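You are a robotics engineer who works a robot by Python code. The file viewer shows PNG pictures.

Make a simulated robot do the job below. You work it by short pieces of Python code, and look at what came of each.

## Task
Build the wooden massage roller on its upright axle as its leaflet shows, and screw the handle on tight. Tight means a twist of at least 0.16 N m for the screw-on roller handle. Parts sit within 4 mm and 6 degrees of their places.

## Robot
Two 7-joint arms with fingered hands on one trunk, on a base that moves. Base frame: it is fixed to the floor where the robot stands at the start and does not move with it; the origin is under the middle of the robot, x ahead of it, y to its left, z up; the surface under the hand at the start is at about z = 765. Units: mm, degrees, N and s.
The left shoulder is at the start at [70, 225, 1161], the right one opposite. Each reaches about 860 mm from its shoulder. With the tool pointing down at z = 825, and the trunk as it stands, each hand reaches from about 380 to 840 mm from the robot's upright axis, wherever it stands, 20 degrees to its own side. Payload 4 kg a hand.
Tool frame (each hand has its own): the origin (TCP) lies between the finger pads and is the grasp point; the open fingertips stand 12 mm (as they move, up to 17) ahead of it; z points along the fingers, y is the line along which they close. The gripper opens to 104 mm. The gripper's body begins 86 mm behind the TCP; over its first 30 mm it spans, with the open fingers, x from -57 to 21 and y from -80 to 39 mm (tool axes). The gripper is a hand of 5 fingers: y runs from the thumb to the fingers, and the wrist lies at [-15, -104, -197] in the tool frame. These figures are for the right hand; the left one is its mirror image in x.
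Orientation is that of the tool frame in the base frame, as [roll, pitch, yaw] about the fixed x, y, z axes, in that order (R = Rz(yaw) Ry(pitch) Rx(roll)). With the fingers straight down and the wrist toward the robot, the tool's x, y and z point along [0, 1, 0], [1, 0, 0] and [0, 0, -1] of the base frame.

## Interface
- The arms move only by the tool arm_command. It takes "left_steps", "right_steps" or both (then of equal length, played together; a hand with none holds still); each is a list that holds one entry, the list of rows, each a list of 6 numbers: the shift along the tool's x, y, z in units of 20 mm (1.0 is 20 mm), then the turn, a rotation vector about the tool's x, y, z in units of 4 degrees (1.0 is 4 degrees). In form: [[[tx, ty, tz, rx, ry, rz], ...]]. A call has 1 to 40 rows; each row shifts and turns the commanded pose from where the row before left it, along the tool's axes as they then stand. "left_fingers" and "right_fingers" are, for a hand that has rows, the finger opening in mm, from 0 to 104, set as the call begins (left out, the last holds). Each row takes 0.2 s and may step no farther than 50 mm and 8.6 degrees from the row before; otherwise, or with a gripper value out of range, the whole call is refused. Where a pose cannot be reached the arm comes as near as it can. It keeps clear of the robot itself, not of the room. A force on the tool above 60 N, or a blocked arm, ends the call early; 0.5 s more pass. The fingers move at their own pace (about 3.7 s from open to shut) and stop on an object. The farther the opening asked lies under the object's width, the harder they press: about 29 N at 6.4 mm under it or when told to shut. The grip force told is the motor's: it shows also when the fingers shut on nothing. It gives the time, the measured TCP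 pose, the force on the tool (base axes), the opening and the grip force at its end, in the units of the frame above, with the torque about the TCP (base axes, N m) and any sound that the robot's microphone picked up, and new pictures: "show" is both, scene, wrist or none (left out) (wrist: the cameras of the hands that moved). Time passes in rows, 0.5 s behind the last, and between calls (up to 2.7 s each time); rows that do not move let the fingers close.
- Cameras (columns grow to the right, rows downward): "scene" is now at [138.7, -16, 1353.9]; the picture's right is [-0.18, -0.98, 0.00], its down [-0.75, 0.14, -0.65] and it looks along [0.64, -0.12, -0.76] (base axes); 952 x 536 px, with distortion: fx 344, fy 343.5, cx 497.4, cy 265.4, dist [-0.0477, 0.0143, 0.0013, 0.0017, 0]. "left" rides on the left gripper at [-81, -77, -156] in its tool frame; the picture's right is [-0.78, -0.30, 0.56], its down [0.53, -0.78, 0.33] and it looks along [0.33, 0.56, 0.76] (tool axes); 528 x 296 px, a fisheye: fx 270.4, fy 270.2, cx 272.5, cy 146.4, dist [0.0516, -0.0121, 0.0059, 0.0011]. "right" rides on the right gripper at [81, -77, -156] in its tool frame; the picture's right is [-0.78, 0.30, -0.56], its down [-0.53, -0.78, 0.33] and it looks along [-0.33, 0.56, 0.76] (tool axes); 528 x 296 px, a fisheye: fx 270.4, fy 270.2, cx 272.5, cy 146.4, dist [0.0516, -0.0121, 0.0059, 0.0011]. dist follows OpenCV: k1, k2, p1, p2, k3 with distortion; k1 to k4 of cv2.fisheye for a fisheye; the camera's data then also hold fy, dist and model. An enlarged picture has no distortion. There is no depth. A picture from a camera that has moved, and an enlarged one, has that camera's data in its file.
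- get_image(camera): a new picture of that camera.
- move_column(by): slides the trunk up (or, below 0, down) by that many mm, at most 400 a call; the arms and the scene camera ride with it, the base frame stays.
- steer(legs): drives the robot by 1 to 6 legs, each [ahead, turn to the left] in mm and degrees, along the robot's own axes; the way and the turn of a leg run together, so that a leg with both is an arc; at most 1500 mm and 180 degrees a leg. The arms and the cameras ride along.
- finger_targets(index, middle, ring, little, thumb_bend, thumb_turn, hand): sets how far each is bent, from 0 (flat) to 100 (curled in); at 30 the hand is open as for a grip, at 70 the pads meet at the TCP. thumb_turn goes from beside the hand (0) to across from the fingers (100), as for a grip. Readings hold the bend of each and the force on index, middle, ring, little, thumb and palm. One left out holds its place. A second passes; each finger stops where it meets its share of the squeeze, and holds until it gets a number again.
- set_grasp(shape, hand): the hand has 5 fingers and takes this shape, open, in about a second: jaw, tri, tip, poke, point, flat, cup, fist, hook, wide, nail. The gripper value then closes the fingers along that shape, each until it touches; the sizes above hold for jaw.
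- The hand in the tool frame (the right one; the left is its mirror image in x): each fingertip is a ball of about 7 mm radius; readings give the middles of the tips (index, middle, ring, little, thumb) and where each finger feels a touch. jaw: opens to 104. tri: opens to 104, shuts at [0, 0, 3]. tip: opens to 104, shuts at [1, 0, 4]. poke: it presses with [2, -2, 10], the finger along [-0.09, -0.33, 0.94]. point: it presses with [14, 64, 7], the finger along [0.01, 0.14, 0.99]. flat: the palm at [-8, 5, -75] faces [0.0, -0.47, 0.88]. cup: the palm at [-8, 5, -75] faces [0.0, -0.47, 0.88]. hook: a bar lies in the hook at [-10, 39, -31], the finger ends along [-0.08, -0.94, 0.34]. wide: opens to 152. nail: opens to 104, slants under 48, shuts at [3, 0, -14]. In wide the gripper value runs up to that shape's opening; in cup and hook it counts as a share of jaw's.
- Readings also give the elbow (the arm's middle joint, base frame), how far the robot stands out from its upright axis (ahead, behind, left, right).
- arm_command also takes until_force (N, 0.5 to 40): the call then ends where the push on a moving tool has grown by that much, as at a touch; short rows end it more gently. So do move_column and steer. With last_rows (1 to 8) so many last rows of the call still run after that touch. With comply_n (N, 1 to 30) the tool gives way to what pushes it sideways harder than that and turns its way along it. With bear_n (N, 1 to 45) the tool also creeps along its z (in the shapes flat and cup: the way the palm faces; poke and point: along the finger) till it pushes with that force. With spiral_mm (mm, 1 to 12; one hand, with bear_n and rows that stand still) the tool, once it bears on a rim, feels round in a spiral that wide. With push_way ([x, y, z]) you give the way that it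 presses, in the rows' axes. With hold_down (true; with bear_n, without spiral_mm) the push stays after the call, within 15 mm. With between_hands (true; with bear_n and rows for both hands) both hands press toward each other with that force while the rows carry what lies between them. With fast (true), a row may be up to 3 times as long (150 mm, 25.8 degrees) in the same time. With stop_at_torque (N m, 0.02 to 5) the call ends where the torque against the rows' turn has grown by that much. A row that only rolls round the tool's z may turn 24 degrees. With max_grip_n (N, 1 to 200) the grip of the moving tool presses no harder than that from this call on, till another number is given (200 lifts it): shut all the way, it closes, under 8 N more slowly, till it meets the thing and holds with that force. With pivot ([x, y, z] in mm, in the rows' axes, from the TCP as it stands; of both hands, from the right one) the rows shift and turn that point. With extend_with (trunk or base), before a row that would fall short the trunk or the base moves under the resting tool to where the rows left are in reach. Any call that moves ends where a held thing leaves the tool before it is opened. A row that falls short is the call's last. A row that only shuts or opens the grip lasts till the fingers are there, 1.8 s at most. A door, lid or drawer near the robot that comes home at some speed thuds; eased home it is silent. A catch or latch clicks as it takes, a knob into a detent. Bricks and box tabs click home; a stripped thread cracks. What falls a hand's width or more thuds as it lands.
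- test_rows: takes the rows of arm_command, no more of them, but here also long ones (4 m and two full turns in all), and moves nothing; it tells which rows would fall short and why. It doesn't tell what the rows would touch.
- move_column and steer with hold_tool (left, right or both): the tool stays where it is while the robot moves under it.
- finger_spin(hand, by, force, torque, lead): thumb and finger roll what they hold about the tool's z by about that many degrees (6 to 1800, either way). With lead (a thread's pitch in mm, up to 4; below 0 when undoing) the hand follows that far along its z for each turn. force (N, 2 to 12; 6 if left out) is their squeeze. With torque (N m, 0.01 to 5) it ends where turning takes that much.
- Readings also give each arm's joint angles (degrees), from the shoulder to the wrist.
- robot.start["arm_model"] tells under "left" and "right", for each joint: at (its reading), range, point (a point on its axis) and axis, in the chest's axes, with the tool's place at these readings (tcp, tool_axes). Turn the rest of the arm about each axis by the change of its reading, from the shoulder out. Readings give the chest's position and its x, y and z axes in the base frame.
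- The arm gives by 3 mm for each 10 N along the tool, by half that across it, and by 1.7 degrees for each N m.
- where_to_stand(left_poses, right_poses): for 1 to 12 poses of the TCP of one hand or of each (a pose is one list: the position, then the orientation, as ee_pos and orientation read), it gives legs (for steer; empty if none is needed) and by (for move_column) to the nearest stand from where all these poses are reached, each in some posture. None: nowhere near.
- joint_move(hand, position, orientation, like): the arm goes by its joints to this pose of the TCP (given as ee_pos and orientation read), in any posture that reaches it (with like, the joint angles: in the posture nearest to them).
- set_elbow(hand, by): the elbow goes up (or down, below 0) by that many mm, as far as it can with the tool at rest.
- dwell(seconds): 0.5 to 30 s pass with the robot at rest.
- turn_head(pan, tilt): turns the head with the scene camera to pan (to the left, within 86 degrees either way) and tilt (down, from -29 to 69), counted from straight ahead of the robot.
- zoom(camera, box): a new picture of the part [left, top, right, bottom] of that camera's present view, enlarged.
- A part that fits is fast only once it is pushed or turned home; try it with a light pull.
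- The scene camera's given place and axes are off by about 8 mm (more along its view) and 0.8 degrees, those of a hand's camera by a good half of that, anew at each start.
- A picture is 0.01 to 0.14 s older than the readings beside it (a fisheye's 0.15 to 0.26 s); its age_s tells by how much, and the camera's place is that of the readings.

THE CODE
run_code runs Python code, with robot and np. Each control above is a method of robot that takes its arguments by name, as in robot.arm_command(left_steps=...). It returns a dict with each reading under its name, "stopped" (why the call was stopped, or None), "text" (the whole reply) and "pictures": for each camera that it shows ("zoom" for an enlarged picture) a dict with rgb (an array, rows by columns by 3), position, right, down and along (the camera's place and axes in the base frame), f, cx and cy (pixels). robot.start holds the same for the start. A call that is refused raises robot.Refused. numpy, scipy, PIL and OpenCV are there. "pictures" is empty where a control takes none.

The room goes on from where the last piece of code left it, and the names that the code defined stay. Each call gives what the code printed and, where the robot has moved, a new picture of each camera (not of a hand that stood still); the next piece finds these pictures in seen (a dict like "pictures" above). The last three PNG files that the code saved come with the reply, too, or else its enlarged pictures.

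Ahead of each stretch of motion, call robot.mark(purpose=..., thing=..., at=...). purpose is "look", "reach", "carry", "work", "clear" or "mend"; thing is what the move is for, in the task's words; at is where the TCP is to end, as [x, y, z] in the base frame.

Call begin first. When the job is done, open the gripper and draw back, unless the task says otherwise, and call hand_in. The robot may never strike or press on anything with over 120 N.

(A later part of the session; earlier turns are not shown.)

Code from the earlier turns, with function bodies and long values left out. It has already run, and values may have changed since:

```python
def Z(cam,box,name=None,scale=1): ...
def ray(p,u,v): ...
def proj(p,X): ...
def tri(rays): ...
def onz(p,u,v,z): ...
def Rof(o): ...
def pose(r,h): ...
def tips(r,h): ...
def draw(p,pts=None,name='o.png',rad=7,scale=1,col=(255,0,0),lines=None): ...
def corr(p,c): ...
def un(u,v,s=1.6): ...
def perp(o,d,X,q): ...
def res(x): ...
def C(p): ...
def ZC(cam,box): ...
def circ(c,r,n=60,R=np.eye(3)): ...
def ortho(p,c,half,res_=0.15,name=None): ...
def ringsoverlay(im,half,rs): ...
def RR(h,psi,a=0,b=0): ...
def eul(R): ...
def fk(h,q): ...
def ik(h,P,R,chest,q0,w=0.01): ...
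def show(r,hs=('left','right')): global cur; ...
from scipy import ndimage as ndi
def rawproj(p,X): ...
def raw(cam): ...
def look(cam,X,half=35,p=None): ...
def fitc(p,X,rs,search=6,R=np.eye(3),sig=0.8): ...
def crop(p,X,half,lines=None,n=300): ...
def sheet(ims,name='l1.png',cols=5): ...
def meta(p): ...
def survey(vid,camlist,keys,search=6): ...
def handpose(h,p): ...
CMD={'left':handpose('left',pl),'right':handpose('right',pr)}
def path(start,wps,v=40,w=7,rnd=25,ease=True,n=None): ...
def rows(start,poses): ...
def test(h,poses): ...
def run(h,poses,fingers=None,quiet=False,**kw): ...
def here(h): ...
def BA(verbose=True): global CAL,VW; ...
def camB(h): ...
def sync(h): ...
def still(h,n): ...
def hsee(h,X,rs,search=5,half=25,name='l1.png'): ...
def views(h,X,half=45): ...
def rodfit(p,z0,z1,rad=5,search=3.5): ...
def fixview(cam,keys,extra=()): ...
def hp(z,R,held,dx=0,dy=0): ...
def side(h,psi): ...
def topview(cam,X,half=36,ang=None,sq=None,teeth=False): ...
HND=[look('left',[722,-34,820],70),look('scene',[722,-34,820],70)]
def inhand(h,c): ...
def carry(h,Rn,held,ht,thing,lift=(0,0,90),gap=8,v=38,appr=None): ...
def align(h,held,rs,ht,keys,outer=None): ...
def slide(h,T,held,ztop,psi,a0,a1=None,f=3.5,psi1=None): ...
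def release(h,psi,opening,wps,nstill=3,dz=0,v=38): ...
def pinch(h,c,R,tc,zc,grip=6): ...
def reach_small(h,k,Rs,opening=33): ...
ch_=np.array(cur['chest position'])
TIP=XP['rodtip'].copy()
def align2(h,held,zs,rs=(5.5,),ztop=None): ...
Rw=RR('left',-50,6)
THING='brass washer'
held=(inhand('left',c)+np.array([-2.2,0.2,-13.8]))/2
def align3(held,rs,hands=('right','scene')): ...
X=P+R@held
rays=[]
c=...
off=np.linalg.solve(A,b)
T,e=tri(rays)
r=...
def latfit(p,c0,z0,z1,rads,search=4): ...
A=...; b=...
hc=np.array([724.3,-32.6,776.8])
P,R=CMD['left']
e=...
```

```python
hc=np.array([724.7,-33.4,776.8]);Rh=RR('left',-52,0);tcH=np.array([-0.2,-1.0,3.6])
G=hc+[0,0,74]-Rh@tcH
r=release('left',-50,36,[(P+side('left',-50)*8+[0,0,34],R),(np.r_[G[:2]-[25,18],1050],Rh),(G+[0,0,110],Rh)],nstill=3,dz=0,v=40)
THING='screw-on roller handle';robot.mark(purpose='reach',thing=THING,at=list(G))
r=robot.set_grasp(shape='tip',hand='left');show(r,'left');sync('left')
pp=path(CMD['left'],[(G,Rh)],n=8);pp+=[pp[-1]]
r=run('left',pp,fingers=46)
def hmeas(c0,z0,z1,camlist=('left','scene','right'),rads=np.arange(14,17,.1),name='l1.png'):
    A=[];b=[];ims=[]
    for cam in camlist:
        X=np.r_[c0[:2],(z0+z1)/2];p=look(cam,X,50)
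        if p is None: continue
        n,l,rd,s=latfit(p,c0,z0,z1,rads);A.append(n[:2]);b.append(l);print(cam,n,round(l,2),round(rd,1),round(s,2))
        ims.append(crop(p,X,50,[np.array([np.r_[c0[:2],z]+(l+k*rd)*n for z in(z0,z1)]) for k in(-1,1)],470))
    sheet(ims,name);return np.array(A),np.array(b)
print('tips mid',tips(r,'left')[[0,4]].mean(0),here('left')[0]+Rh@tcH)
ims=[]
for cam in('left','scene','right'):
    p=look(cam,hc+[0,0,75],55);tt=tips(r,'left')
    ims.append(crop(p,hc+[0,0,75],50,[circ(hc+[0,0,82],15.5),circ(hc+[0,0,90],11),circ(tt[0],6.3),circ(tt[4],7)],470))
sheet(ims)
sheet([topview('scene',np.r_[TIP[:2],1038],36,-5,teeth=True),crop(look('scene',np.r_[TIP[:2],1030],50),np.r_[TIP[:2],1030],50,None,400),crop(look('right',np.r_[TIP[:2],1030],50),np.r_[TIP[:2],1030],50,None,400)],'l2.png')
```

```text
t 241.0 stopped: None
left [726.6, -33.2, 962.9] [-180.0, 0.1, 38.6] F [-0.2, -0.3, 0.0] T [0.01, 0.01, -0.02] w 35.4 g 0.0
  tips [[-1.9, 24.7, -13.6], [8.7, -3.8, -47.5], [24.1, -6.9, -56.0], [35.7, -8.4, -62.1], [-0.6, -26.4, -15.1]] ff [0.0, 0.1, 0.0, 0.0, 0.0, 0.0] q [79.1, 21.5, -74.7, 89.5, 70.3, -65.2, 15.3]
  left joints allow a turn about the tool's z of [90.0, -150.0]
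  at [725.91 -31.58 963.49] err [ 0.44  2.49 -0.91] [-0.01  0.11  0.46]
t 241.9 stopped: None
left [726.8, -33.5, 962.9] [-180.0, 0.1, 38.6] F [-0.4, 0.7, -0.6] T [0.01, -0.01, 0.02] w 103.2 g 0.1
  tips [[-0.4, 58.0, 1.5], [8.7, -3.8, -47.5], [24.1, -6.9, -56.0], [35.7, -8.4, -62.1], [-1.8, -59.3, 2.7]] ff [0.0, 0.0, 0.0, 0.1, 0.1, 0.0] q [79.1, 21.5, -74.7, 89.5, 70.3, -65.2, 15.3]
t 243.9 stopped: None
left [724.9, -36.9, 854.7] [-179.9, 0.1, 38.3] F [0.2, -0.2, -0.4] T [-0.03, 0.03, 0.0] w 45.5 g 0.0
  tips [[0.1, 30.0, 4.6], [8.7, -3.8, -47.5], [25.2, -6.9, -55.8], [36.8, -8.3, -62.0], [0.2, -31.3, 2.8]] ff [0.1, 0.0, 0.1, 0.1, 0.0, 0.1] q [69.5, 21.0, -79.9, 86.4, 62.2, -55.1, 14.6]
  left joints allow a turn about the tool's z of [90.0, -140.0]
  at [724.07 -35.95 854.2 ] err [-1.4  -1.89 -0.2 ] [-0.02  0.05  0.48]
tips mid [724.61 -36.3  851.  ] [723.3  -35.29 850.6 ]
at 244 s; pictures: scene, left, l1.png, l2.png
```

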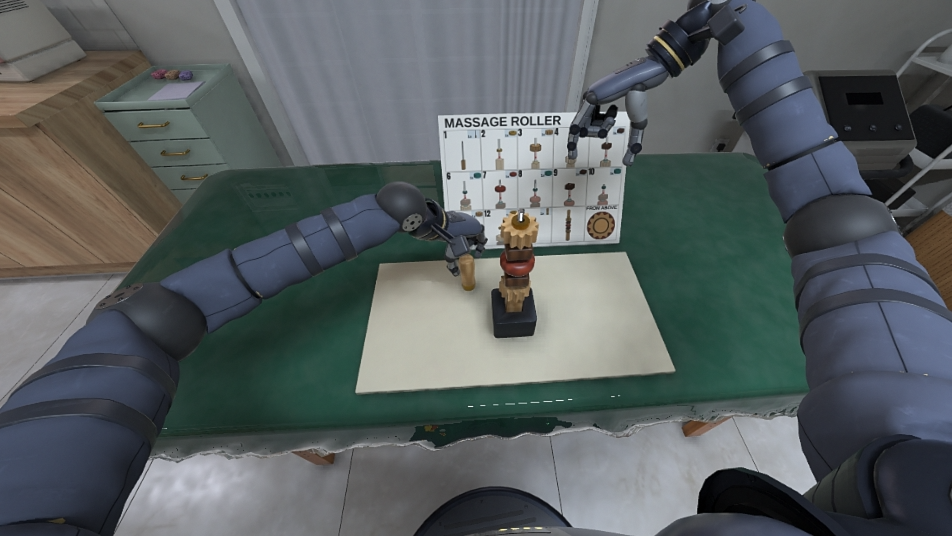

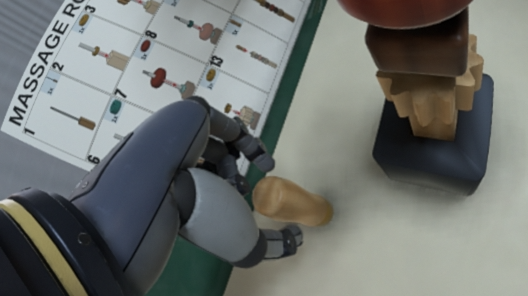

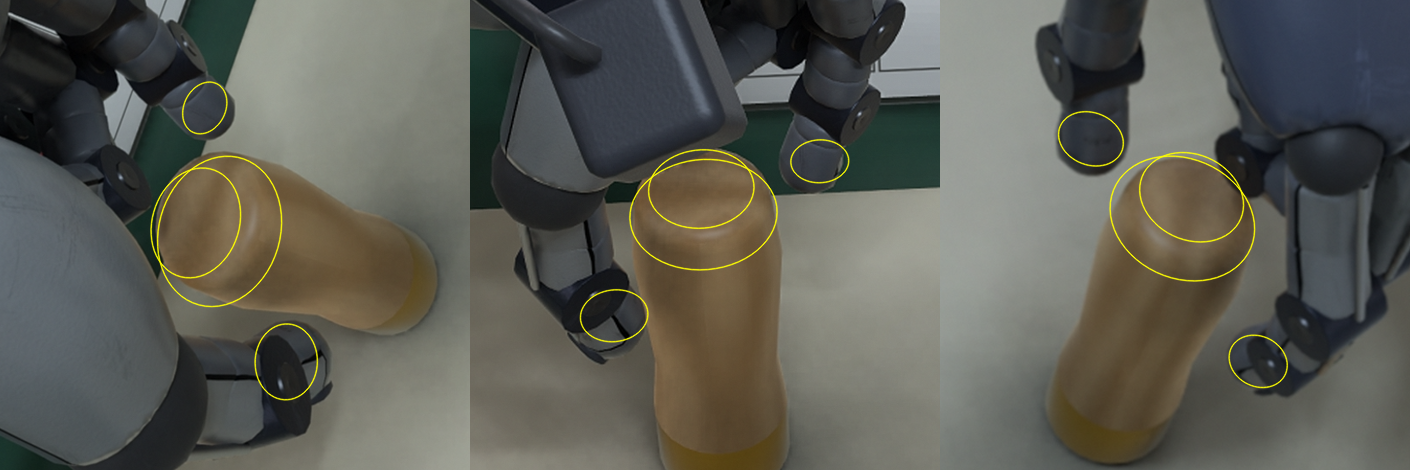

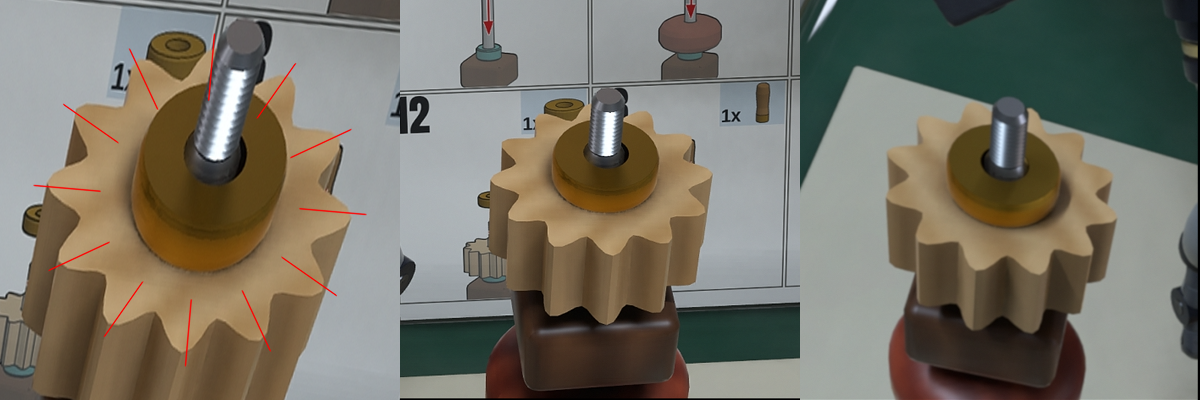

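```python
P,R=CMD['left']
r=run('left',[(P+R@[2.1,-0.8,0],R)]*7,fingers=0,max_grip_n=10)
CMD['left']=(hc+[0,0,74]-Rh@tcH,Rh)
A,b=hmeas(hc,781,791);print(np.linalg.lstsq(A,b,rcond=None)[0])
A,b=hmeas(hc,825,838,name='l2.png');print(np.linalg.lstsq(A,b,rcond=None)[0])
```

```text
t 245.8 stopped: None
left [725.8, -33.2, 855.6] [-179.9, 0.2, 38.6] F [0.4, -0.1, 0.1] T [0.01, 0.01, 0.01] w 25.9 g 10.6
  tips [[0.6, 17.8, 4.4], [8.7, -3.5, -53.9], [24.4, -6.6, -62.0], [36.3, -7.3, -67.9], [1.1, -22.2, 3.2]] ff [8.9, 0.0, 0.1, 0.0, 8.9, 0.1] q [69.5, 21.1, -79.8, 86.3, 62.4, -55.1, 14.3]
  left_mean force [0.12, -0.21, -0.06]
  left_touch [[-0.1, 13.8, 5.0], None, None, None, [-0.3, -16.3, 2.4]]
  right_mean force [0.15, 0.02, 0.09]
  left joints allow a turn about the tool's z of [90.0, -140.0]
  at [725.62 -33.05 855.35] err [-1.01 -0.91  0.95] [-0.02  0.03  0.44]
left [0.1 1.  0. ] -0.2 15.0 2.13
scene [0.04 1.   0.  ] 0.45 14.7 2.18
right [-0.95  0.3   0.  ] -1.15 14.8 1.62
[1.2  0.04]
left [0.1 1.  0. ] -0.85 14.5 1.75
scene [0.04 1.   0.  ] 0.4 15.0 2.28
right [-0.95  0.3   0.  ] -0.8 15.4 1.71
[ 0.71 -0.28]
at 246 s; pictures: scene, left, l1.png, l2.png
```

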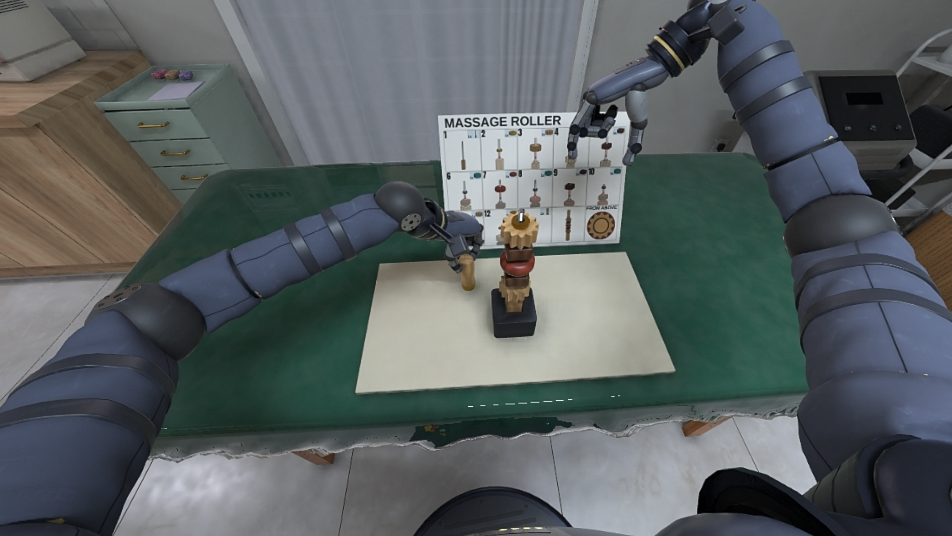

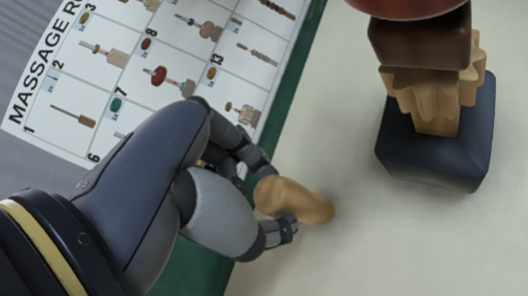

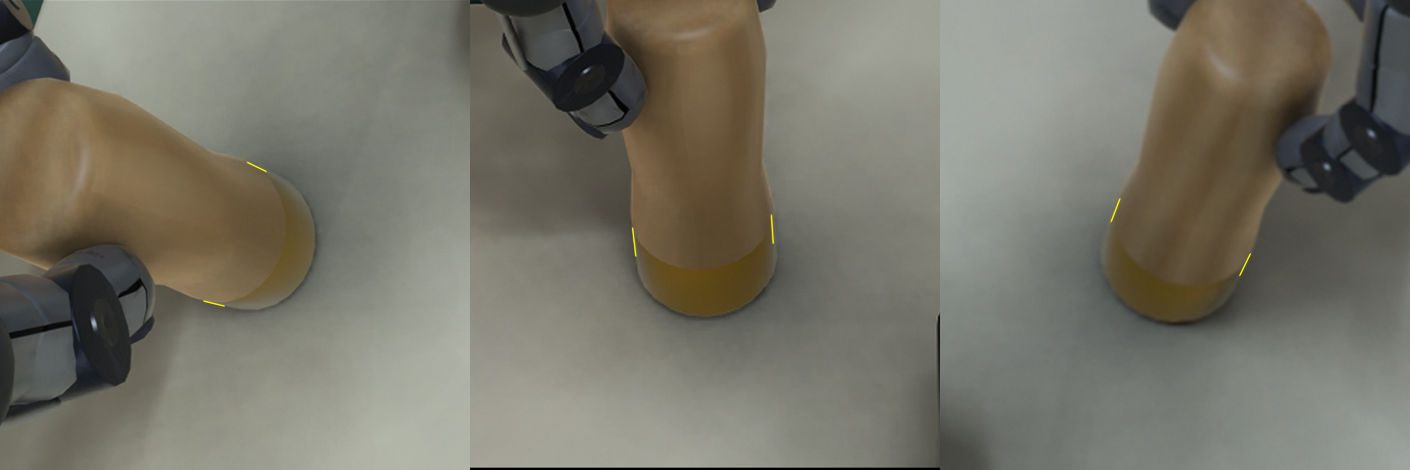

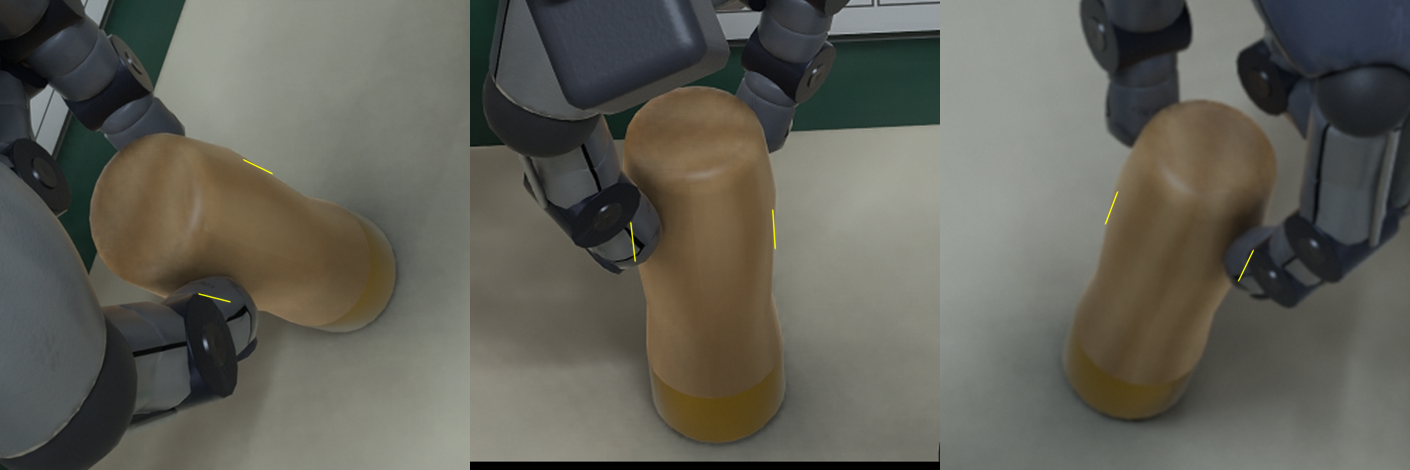

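```python
sync('left');held=np.array([0,-1.0,-11.4])
r=carry('left',Rh,held,90,THING,lift=(0,3,100),gap=9,v=32)
def handle_state(zb):
    refs={}
    for cam in('scene','right'):
        p=look(cam,TIP,50);n,l,L=rodfit(p,1048.5,min(1056,zb-12),3.9,2);refs[cam]=l;print(cam,'thread lat',l)
    out=[]
    for k,(a,b_,rads) in enumerate(((4,14,np.arange(14.2,15.4,.1)),(45,60,np.arange(14,16,.1)))):
        A,b=hmeas(TIP,zb+a,zb+b_,('scene','right'),rads,name='l%d.png'%(k+1))
        o=np.linalg.solve(A,b-np.array([refs['scene'],refs['right']]));print('offset at',(a+b_)/2,o);out.append(o)
    print('lean deg',np.degrees((out[1]-out[0])/43.5));return out
if r and not r['stopped']: o=handle_state(TIP[2]+8)
```

```text
t 249.7 stopped: None
left [626.3, -112.1, 1151.7] [-179.9, 0.1, 38.6] F [-0.5, -0.3, -0.8] T [0.0, 0.04, 0.01] w 25.3 g 9.6
  tips [[0.6, 17.8, 4.4], [8.5, -1.8, -59.1], [24.9, -3.6, -65.2], [37.0, -5.9, -70.2], [1.1, -22.2, 3.2]] ff [8.7, 0.0, 0.1, 0.0, 8.9, 0.0] q [99.7, 9.5, -67.6, 93.1, 80.8, -82.4, 33.4]
  left_mean force [-0.13, -0.37, -1.1]
  left_touch [[-0.7, 14.1, 5.4], None, None, None, [-1.3, -17.2, 3.0]]
  right_mean force [-0.14, -0.23, -0.3]
  left joints allow a turn about the tool's z of [100.0, -100.0]
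  at [ 624.81 -111.63 1151.48] err [-0.58 -0.73 -0.25] [0.08 0.   0.51]
scene thread lat 0.0500000000000016
right thread lat -0.4499999999999986
scene [0.26 0.96 0.  ] -1.4 14.7 3.23
right [-1.   -0.07  0.  ] 0.8 15.1 2.67
offset at 9.0 [-1.17 -1.18]
scene [0.26 0.96 0.  ] -1.6 14.7 2.26
right [-1.   -0.07  0.  ] 1.4 15.0 2.7
offset at 52.5 [-1.77 -1.23]
lean deg [-0.79 -0.06]
at 250 s; pictures: scene, left, l1.png, l2.png
```

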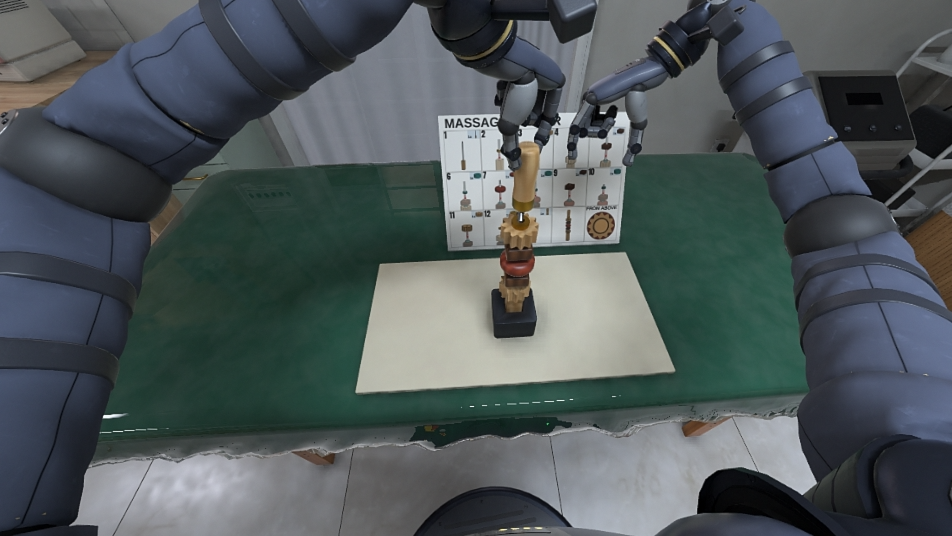

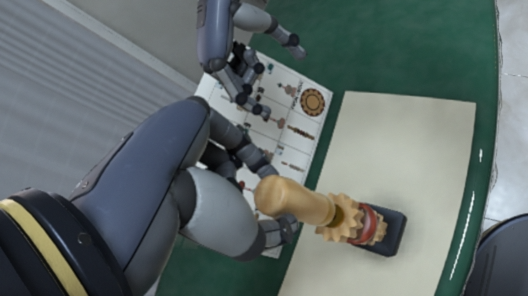

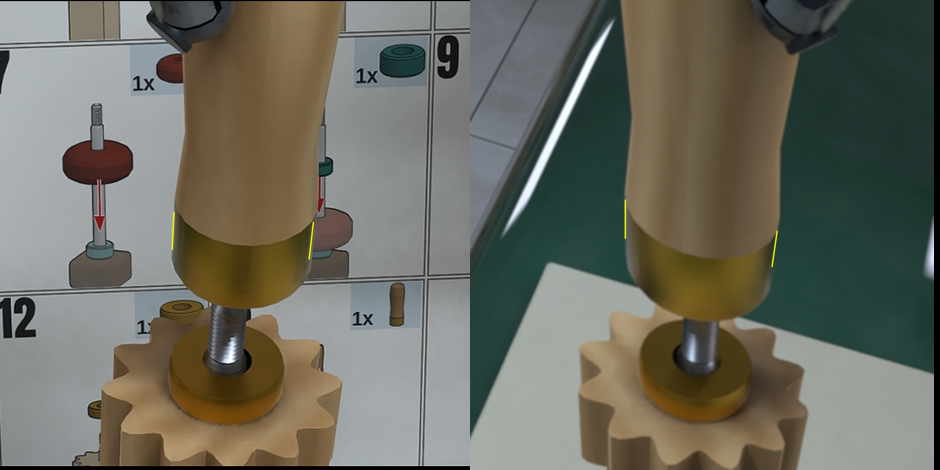

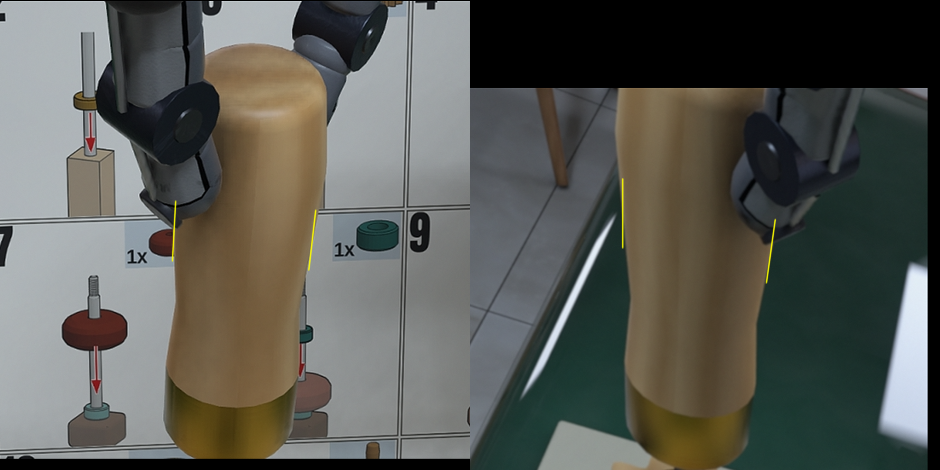

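```python
def bottomz(z0,z1,cam='scene',rad=14.7,off=(0,0)):
    p=look(cam,np.r_[TIP[:2],(z0+z1)/2],35);q=C(p);im=ndi.gaussian_filter(np.sqrt(p['rgb'].astype(float)),[.8,.8,0])
    d=q['position']-TIP;t=np.arctan2(d[1],d[0])+np.linspace(-1.1,1.1,50);U=np.stack([np.cos(t),np.sin(t),0*t],1)*rad
    zs=np.arange(z0,z1,.05);P=np.r_[TIP[:2]+off,0]+U[None]+zs[:,None,None]*np.array([0,0,1.])
    uv=proj(q,P.reshape(-1,3));S=np.stack([ndi.map_coordinates(im[...,c],[uv[:,1],uv[:,0]],order=1,mode='nearest') for c in range(3)],-1).reshape(P.shape)
    E=np.sqrt(np.linalg.norm(S[10:]-S[:-10],axis=-1)).mean(1)
    from scipy.signal import find_peaks
    k,_=find_peaks(E,prominence=0.25);return [(round(zs[i+5],2),round(E[i],2)) for i in k]
print(bottomz(1066,1100,off=(-1.1,-1.2)))
P,R=CMD['left'];P=P+[1.15,1.2,0]
robot.mark(purpose='carry',thing=THING,at=list(P-[0,0,14]))
r=run('left',[(P-[0,0,z],R) for z in np.r_[2,4.5,np.arange(7,24,1.5)]],until_force=2.5);sync('left')
print(bottomz(1048,1090))
views('right',TIP+[0,0,0],45)
```

```text
[(np.float64(1074.35), np.float64(1.76)), (np.float64(1091.0), np.float64(2.03))]
t 253.2 stopped: stopped in row 14 (left hand): the force on the tool changed by as much as was asked; the commanded pose now lies on the row's line, as far along as the tool got
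left [626.5, -110.9, 1131.1] [-179.9, 0.2, 38.6] F [-0.1, 0.0, 0.3] T [0.02, -0.01, -0.02] w 25.3 g 9.8
  tips [[0.6, 17.8, 4.4], [8.5, -1.8, -59.1], [24.9, -3.6, -65.2], [37.0, -5.9, -70.2], [1.1, -22.2, 3.2]] ff [9.6, 0.1, 0.0, 0.1, 9.5, 0.0] q [97.5, 10.4, -68.7, 95.1, 78.9, -81.2, 34.1]
  left_touch [[0.1, 14.1, 5.4], None, None, None, [0.1, -17.4, 3.0]]
  left joints allow a turn about the tool's z of [110.0, -110.0]
  stopped in row 14 (left hand) the force on the tool changed by as much as was asked; the commanded pose now lies on the row's line, as far along as the tool got
  at [ 624.2  -111.19 1130.44] err [-2.34 -1.49  2.21] [0.06 0.18 0.36]
[(np.float64(1053.5), np.float64(1.84)), (np.float64(1070.45), np.float64(1.9))]
at 253 s; pictures: scene, left, l2.png
```

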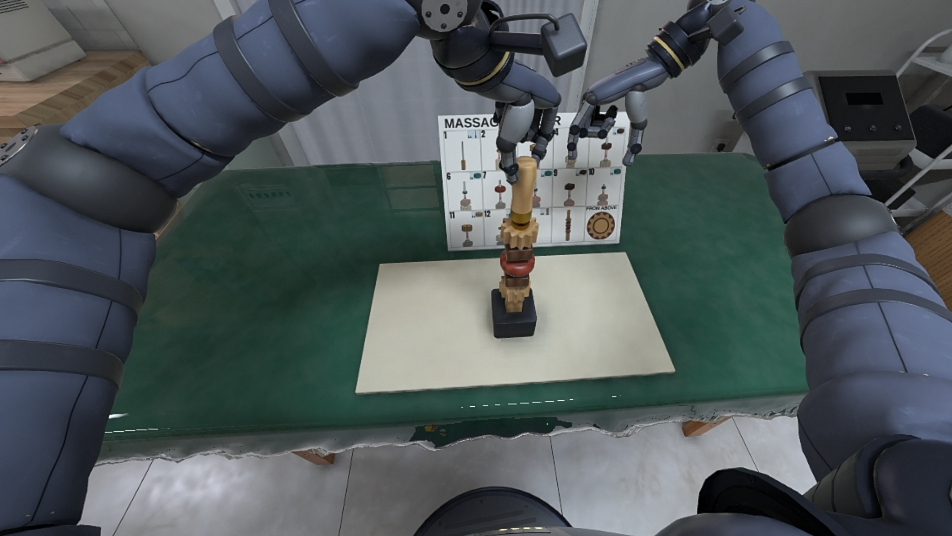

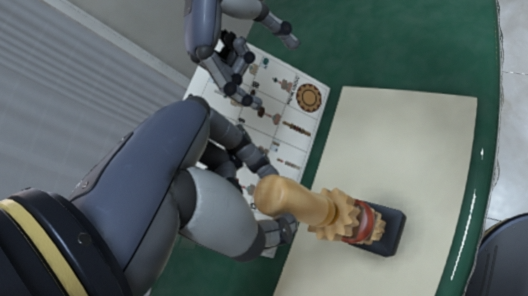

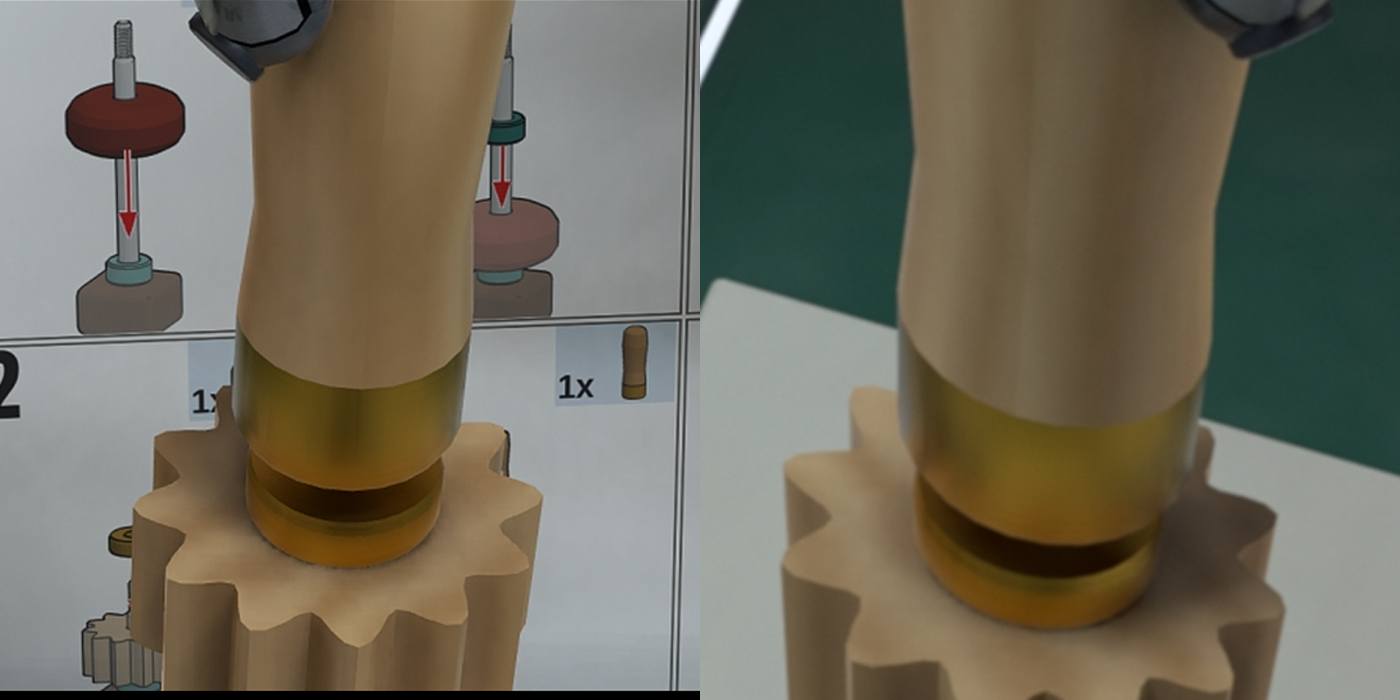

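```python
robot.mark(purpose='work',thing=THING,at=list(CMD['left'][0]-[0,0,5]))
top0=crop(look('scene',TIP+[0,0,55],45),TIP+[0,0,55],45,None,470)
r=robot.finger_spin(hand='left',by=360,force=6,torque=0.22,lead=1.25);show(r,'left');print(r['text'])
print(bottomz(1044,1090))
views('right',TIP+[0,0,0],45)
sheet([top0,crop(look('scene',TIP+[0,0,55],45),TIP+[0,0,55],45,None,470),crop(look('left',TIP+[0,0,55],45),TIP+[0,0,55],45,None,470)])
```

```text
t 275.7 stopped: None
left [627.0, -110.8, 1130.2] [-179.9, 0.2, 38.6] F [-0.3, -0.2, 0.9] T [-0.01, 0.01, -0.01] w 35.6 g 0.0
  tips [[-0.2, 23.2, 4.1], [7.5, -3.7, -52.5], [25.1, -4.7, -60.9], [36.1, -7.5, -65.5], [1.1, -25.3, 2.9]] ff [0.1, 0.0, 0.0, 0.0, 0.1, 0.1] q [97.4, 10.3, -68.7, 95.1, 78.8, -81.1, 34.1]
  fingers rolled 358.0
  strokes 11
time_s: 275.7
left_ee_pos: [627.0, -110.8, 1130.2]
left_orientation: [-179.9, 0.2, 38.6]
left_wrist_force: [-0.3, -0.2, 0.9]
left_ft_torque: [-0.01, 0.01, -0.01]
left_width: 35.6
left_grasp_force: 0.0
left_shape: tip
left_bend: [57.0, 96.0, 98.0, 99.0, 55.0, 100.0]
left_finger forces: [0.1, 0.0, 0.0, 0.0, 0.1, 0.1]
left_fingertips: [[-0.2, 23.2, 4.1], [7.5, -3.7, -52.5], [25.1, -4.7, -60.9], [36.1, -7.5, -65.5], [1.1, -25.3, 2.9]]
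left_joint angles: [97.4, 10.3, -68.7, 95.1, 78.8, -81.1, 34.1]
left_elbow: [544.7, 266.9, 1210.0]
right_ee_pos: [702.4, -250.1, 1088.2]
right_orientation: [-179.8, -14.8, 159.5]
right_wrist_force: [-0.4, 0.1, 0.1]
right_ft_torque: [0.02, 0.03, 0.0]
right_width: 69.0
right_grasp_force: 0.0
right_shape: tip
right_bend: [44.0, 93.0, 95.0, 96.0, 43.0, 100.0]
right_finger forces: [0.0, 0.1, 0.0, 0.0, 0.1, 0.1]
right_fingertips: [[-1.0, 41.5, 4.1], [-8.4, -4.1, -46.3], [-25.6, -7.6, -56.2], [-35.7, -8.1, -62.2], [0.2, -42.5, 3.1]]
right_joint angles: [76.2, 42.1, -41.3, 72.6, 102.7, -103.7, -30.4]
right_elbow: [469.2, -434.6, 1112.8]
trunk travel left (down, up): [-656.0, 284.0]
robot x, y, heading: [152.8, -0.8, -0.1]
stands out: [638.0, 270.0, 331.0, 514.0]
chest position: [149.1, -0.8, 1161.5]
chest axes: [[1.0, 0.0001, -0.0002], [-0.0001, 1.0, 0.0001], [0.0002, -0.0001, 1.0]]
head pan, tilt: [-10.2, 49.5]
fingers rolled: 358.0
strokes: 11
[(np.float64(1045.7), np.float64(0.74)), (np.float64(1048.2), np.float64(1.24)), (np.float64(1051.85), np.float64(2.11)), (np.float64(1068.8), np.float64(1.97))]
at 276 s; pictures: scene, left, l2.png, l1.png
```

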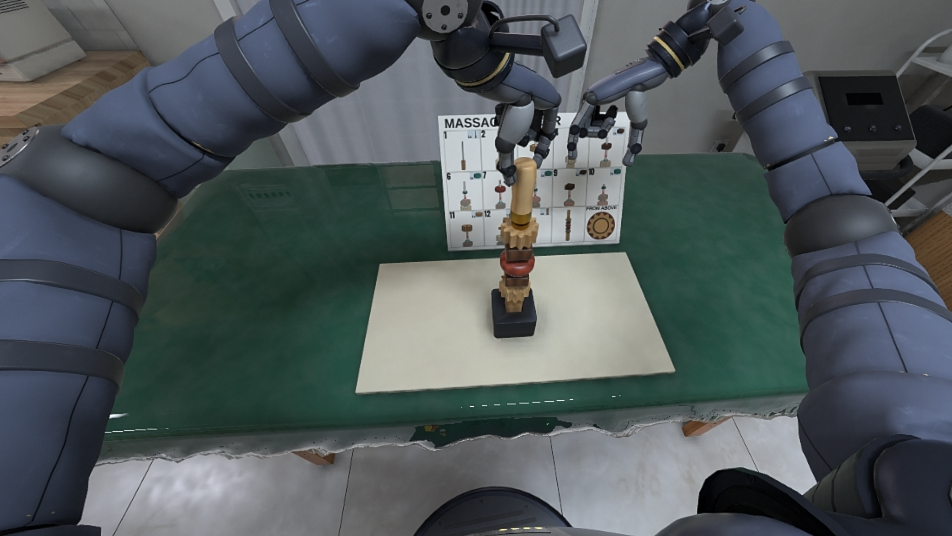

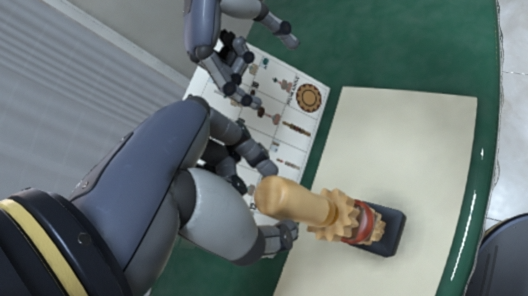

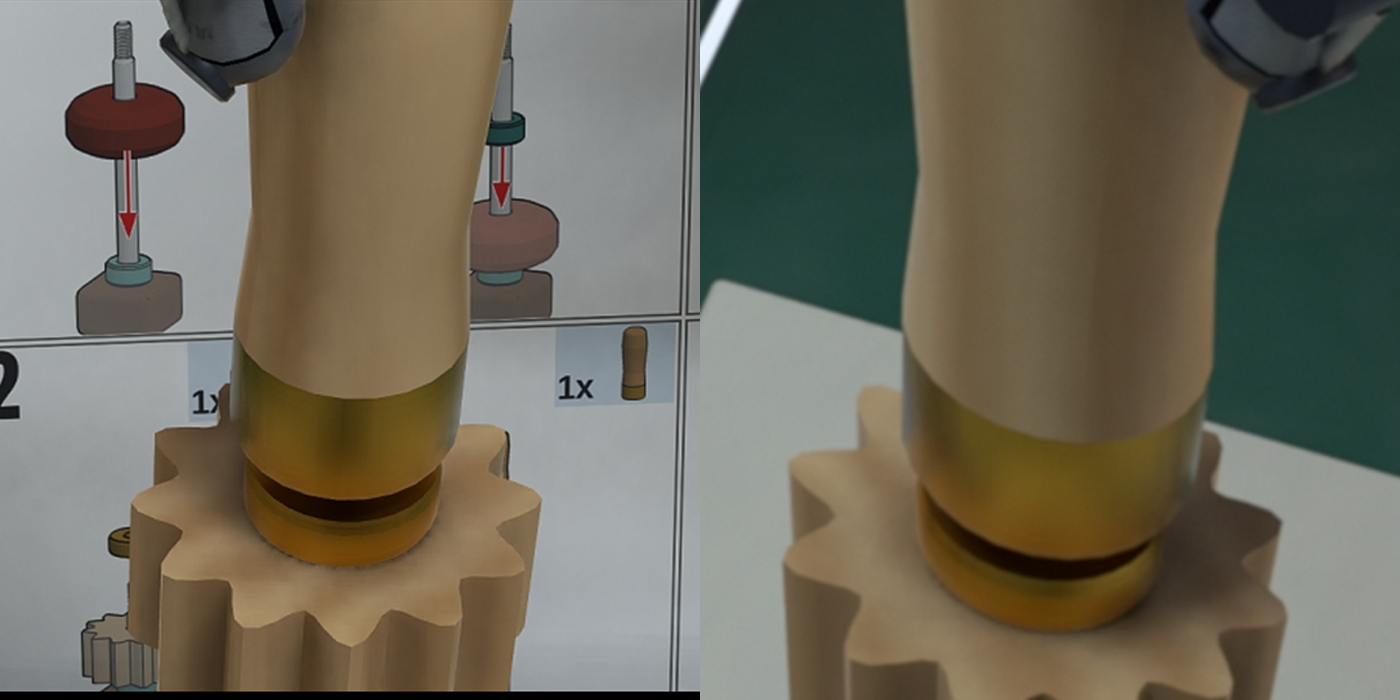

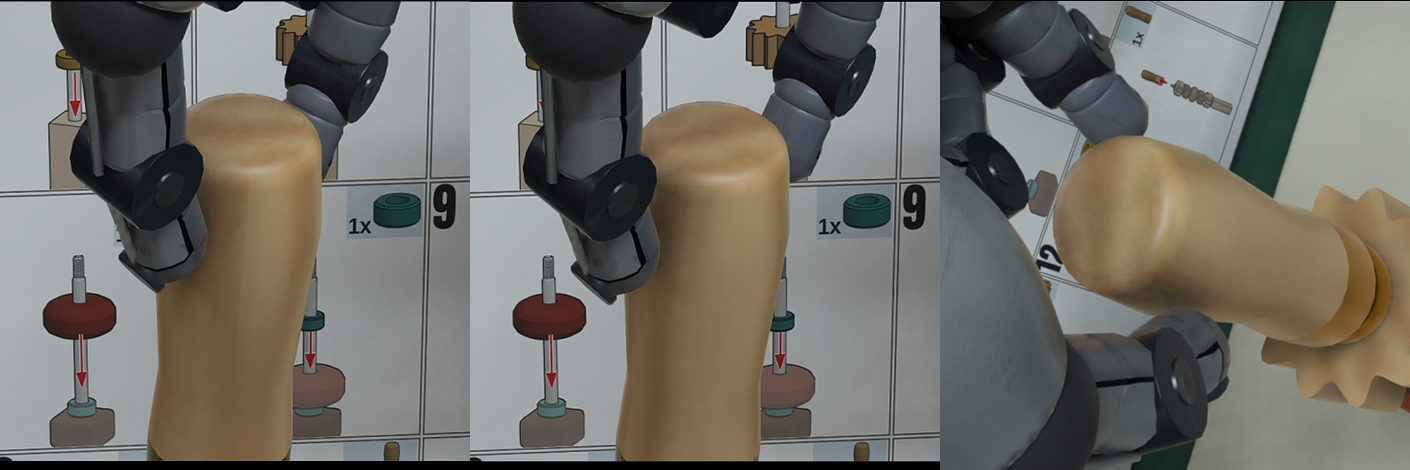

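```python
r=robot.finger_spin(hand='left',by=1080,force=6,torque=0.22,lead=1.5);show(r,'left');print(r['text'][-400:])
print(bottomz(1044,1090))
views('right',TIP+[0,0,-10],45)
sheet([topview('scene',np.r_[TIP[:2],1038],36,-7,teeth=True),crop(look('scene',np.r_[TIP[:2],930],110),np.r_[TIP[:2],930],110,None,400),crop(look('right',np.r_[TIP[:2],930],110),np.r_[TIP[:2],930],110,None,400)])
```

```text
t 345.7 stopped: the twist at the wrist rose to the torque asked for
left [626.5, -111.8, 1127.3] [179.7, 0.1, 38.5] F [-0.7, 0.3, -0.3] T [0.0, 0.0, -0.01] w 47.9 g 0.1
  tips [[0.3, 29.9, 4.3], [8.8, -3.6, -47.5], [25.7, -6.9, -55.8], [35.5, -8.9, -62.1], [0.1, -31.1, 2.7]] ff [0.0, 0.1, 0.1, 0.0, 0.0, 0.0] q [96.5, 10.4, -68.2, 95.5, 77.9, -81.3, 34.2]
  fingers rolled 1071.0
  strokes 28
[469.2, -434.6, 1112.8]
trunk travel left (down, up): [-656.0, 284.0]
robot x, y, heading: [152.8, -0.8, -0.1]
stands out: [638.0, 270.0, 331.0, 514.0]
chest position: [149.1, -0.9, 1161.5]
chest axes: [[1.0, 0.0001, -0.0002], [-0.0001, 1.0, 0.0002], [0.0002, -0.0002, 1.0]]
head pan, tilt: [-10.2, 49.5]
fingers rolled: 1071.0
strokes: 28
stopped: the twist at the wrist rose to the torque asked for
[(np.float64(1045.8), np.float64(0.74)), (np.float64(1048.25), np.float64(1.63)), (np.float64(1049.0), np.float64(2.17)), (np.float64(1065.9), np.float64(1.89))]
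at 346 s; pictures: scene, left, l2.png, l1.png
```

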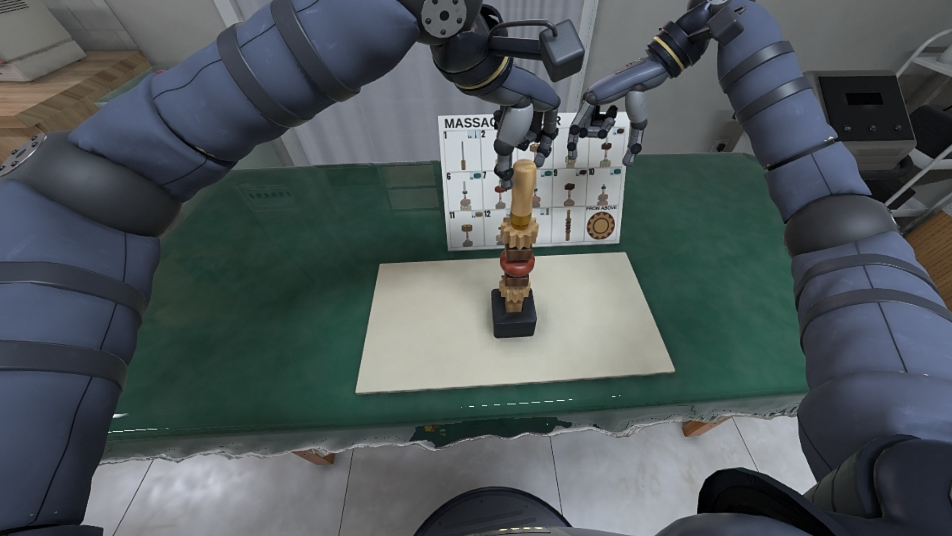

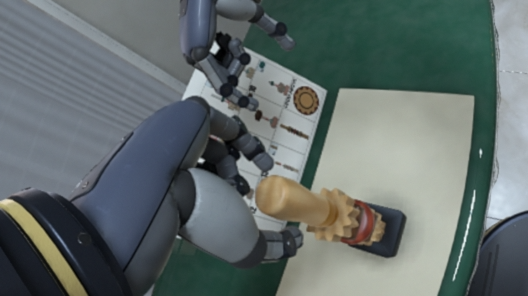

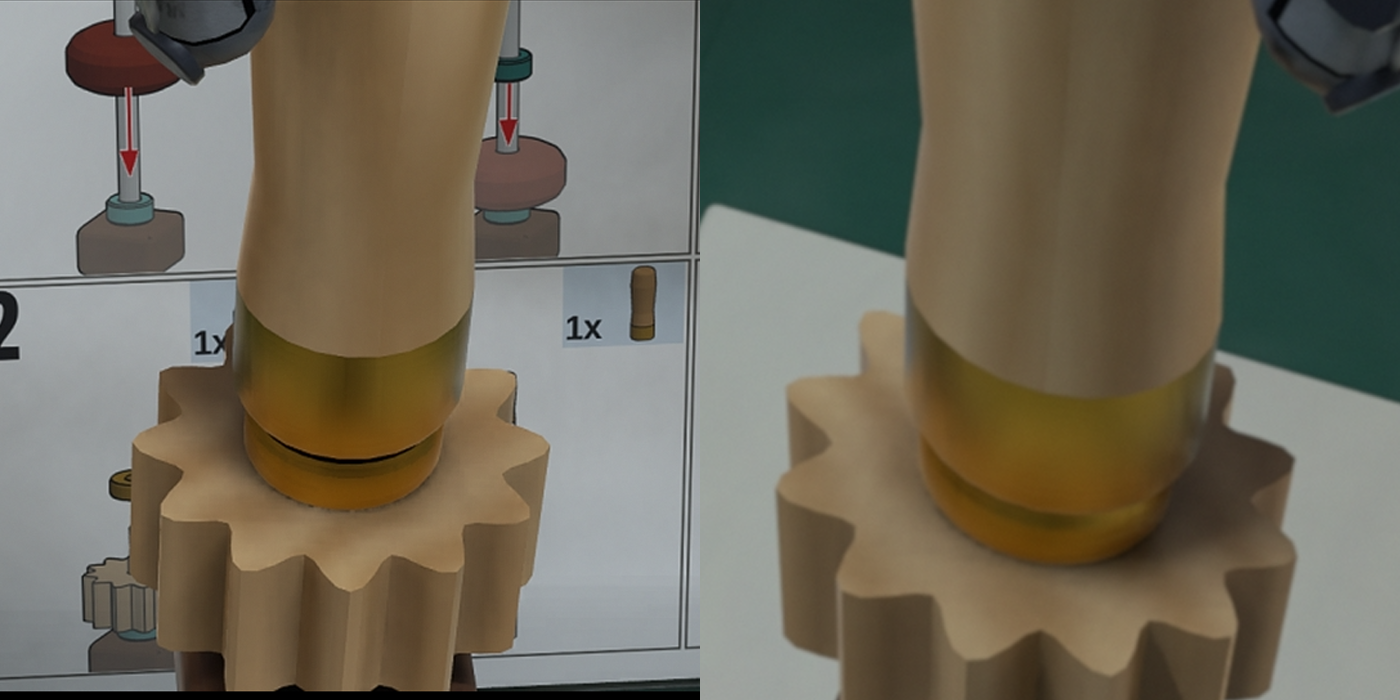

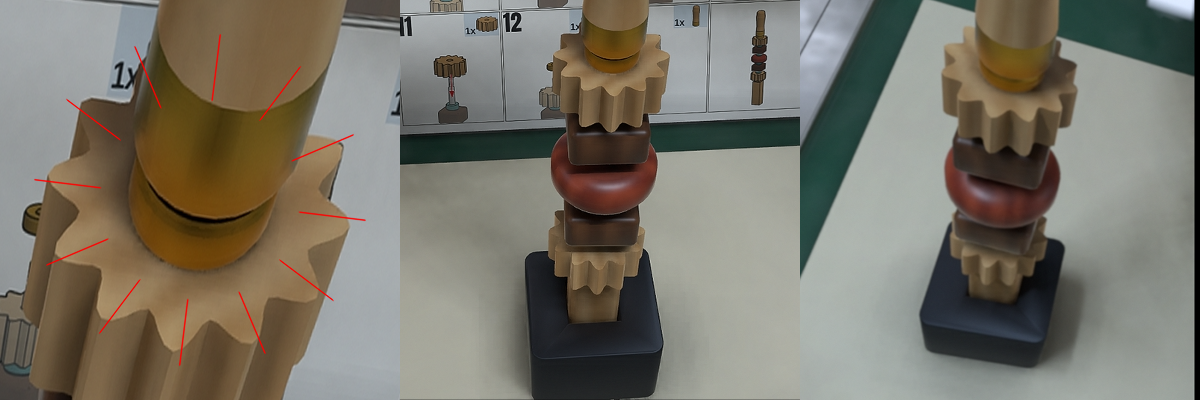

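```python
robot.mark(purpose='work',thing=THING,at=list(cur['left_ee_pos']))
CMD['left']=(np.array(cur['left_ee_pos']),Rh)
def grain(): return crop(look('scene',TIP+[0,0,25],40),TIP+[0,0,25],40,None,470)
g0=grain()
r=run('left',still('left',5),fingers=0,max_grip_n=25)
def twist(deg,guard=0.24):
    n=int(np.ceil(deg/0.8))
    r=robot.arm_command(left_steps=[[[0,0,0,0,0,deg/n/4]]*n],pivot=[0,-1.5,0],stop_at_torque=guard);show(r,'left');return r
r=twist(4)
sheet([g0,grain()])
```

```text
t 348.1 stopped: None
left [626.2, -111.7, 1127.6] [179.9, 0.1, 38.4] F [0.0, 0.2, 0.2] T [0.04, 0.03, -0.05] w 22.9 g 24.6
  tips [[-0.5, 17.8, 3.0], [8.0, -4.4, -57.8], [25.4, -5.2, -63.9], [35.6, -7.2, -69.2], [-0.6, -21.0, 3.3]] ff [23.3, 0.0, 0.0, 0.0, 24.1, 0.0] q [96.6, 10.3, -68.2, 95.5, 78.0, -81.4, 34.0]
  left_mean force [-0.1, 0.23, 0.4]
  left_touch [[0.0, 16.1, 4.2], None, None, None, [-1.3, -15.6, 3.7]]
  right_mean force [0.12, -0.09, -0.04]
  left joints allow a turn about the tool's z of [110.0, -110.0]
  at [ 625.45 -109.31 1128.58] err [-1.05  2.49  1.28] [-0.24 -0.02  0.39]
t 349.5 stopped: None
left [628.5, -111.0, 1128.0] [-179.8, 0.2, 34.6] F [-0.1, -0.1, 0.6] T [-0.03, 0.03, 0.05] w 22.9 g 24.7
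  tips [[-0.5, 17.8, 3.0], [7.2, -1.9, -59.5], [24.8, -4.4, -64.4], [36.2, -5.6, -69.3], [-2.0, -19.3, 3.1]] ff [23.0, 0.1, 0.0, 0.0, 23.5, 0.0] q [95.9, 10.4, -67.4, 94.4, 79.9, -80.8, 29.1]
  left_touch [[-0.1, 14.4, 4.1], None, None, None, [-1.1, -15.0, 2.2]]
  left joints allow a turn about the tool's z of [100.0, -110.0]
at 349 s; pictures: scene, left, l1.png
```

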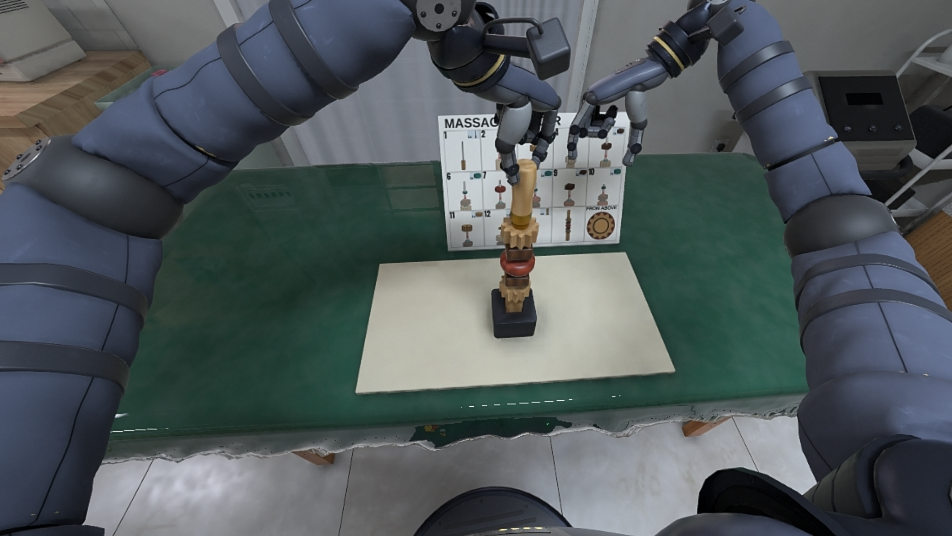

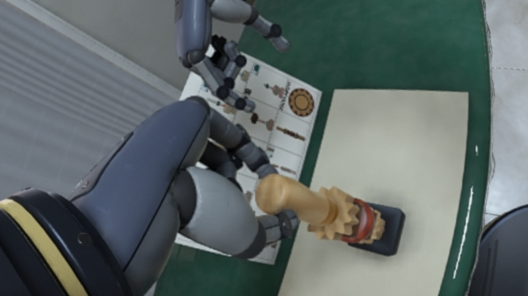

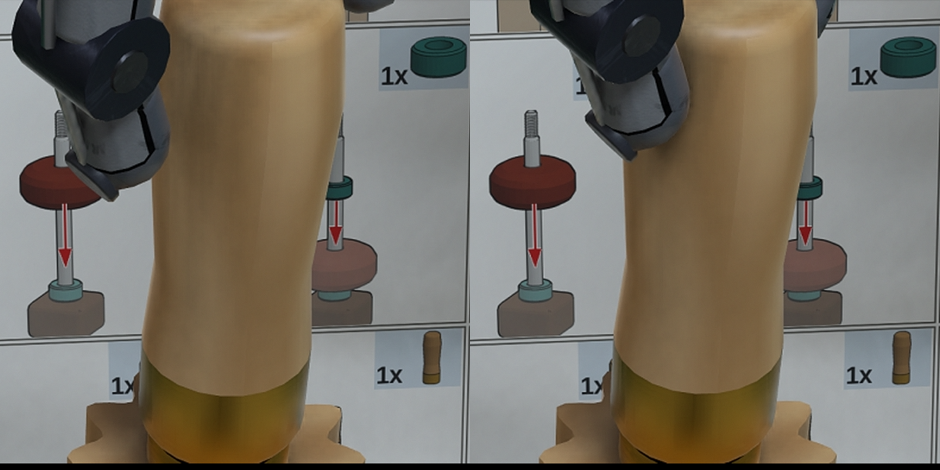

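```python
g1=grain()
r=twist(8,guard=0.21)
sheet([g0,g1,grain()])
```

```text
t 352.9 stopped: stopped in row 10 (left hand): the torque grew by the amount asked; the commanded pose is now the measured one
left [627.4, -109.8, 1129.2] [-179.9, -0.2, 28.2] F [-0.8, 1.4, -0.8] T [0.02, 0.02, 0.23] w 22.9 g 25.3
  tips [[0.3, 17.9, 4.6], [7.2, -1.9, -59.5], [24.0, -4.0, -65.9], [37.4, -5.4, -70.9], [-3.2, -19.2, 2.7]] ff [22.9, 0.0, 0.0, 0.1, 24.1, 0.0] q [94.8, 10.3, -66.2, 92.7, 82.6, -80.0, 21.0]
  left_touch [[-0.7, 14.6, 3.6], None, None, None, [-2.0, -13.9, 2.7]]
  left joints allow a turn about the tool's z of [90.0, -120.0]
  stopped in row 10 (left hand) the torque grew by the amount asked; the commanded pose is now the measured one
at 353 s; pictures: scene, left, l1.png
```

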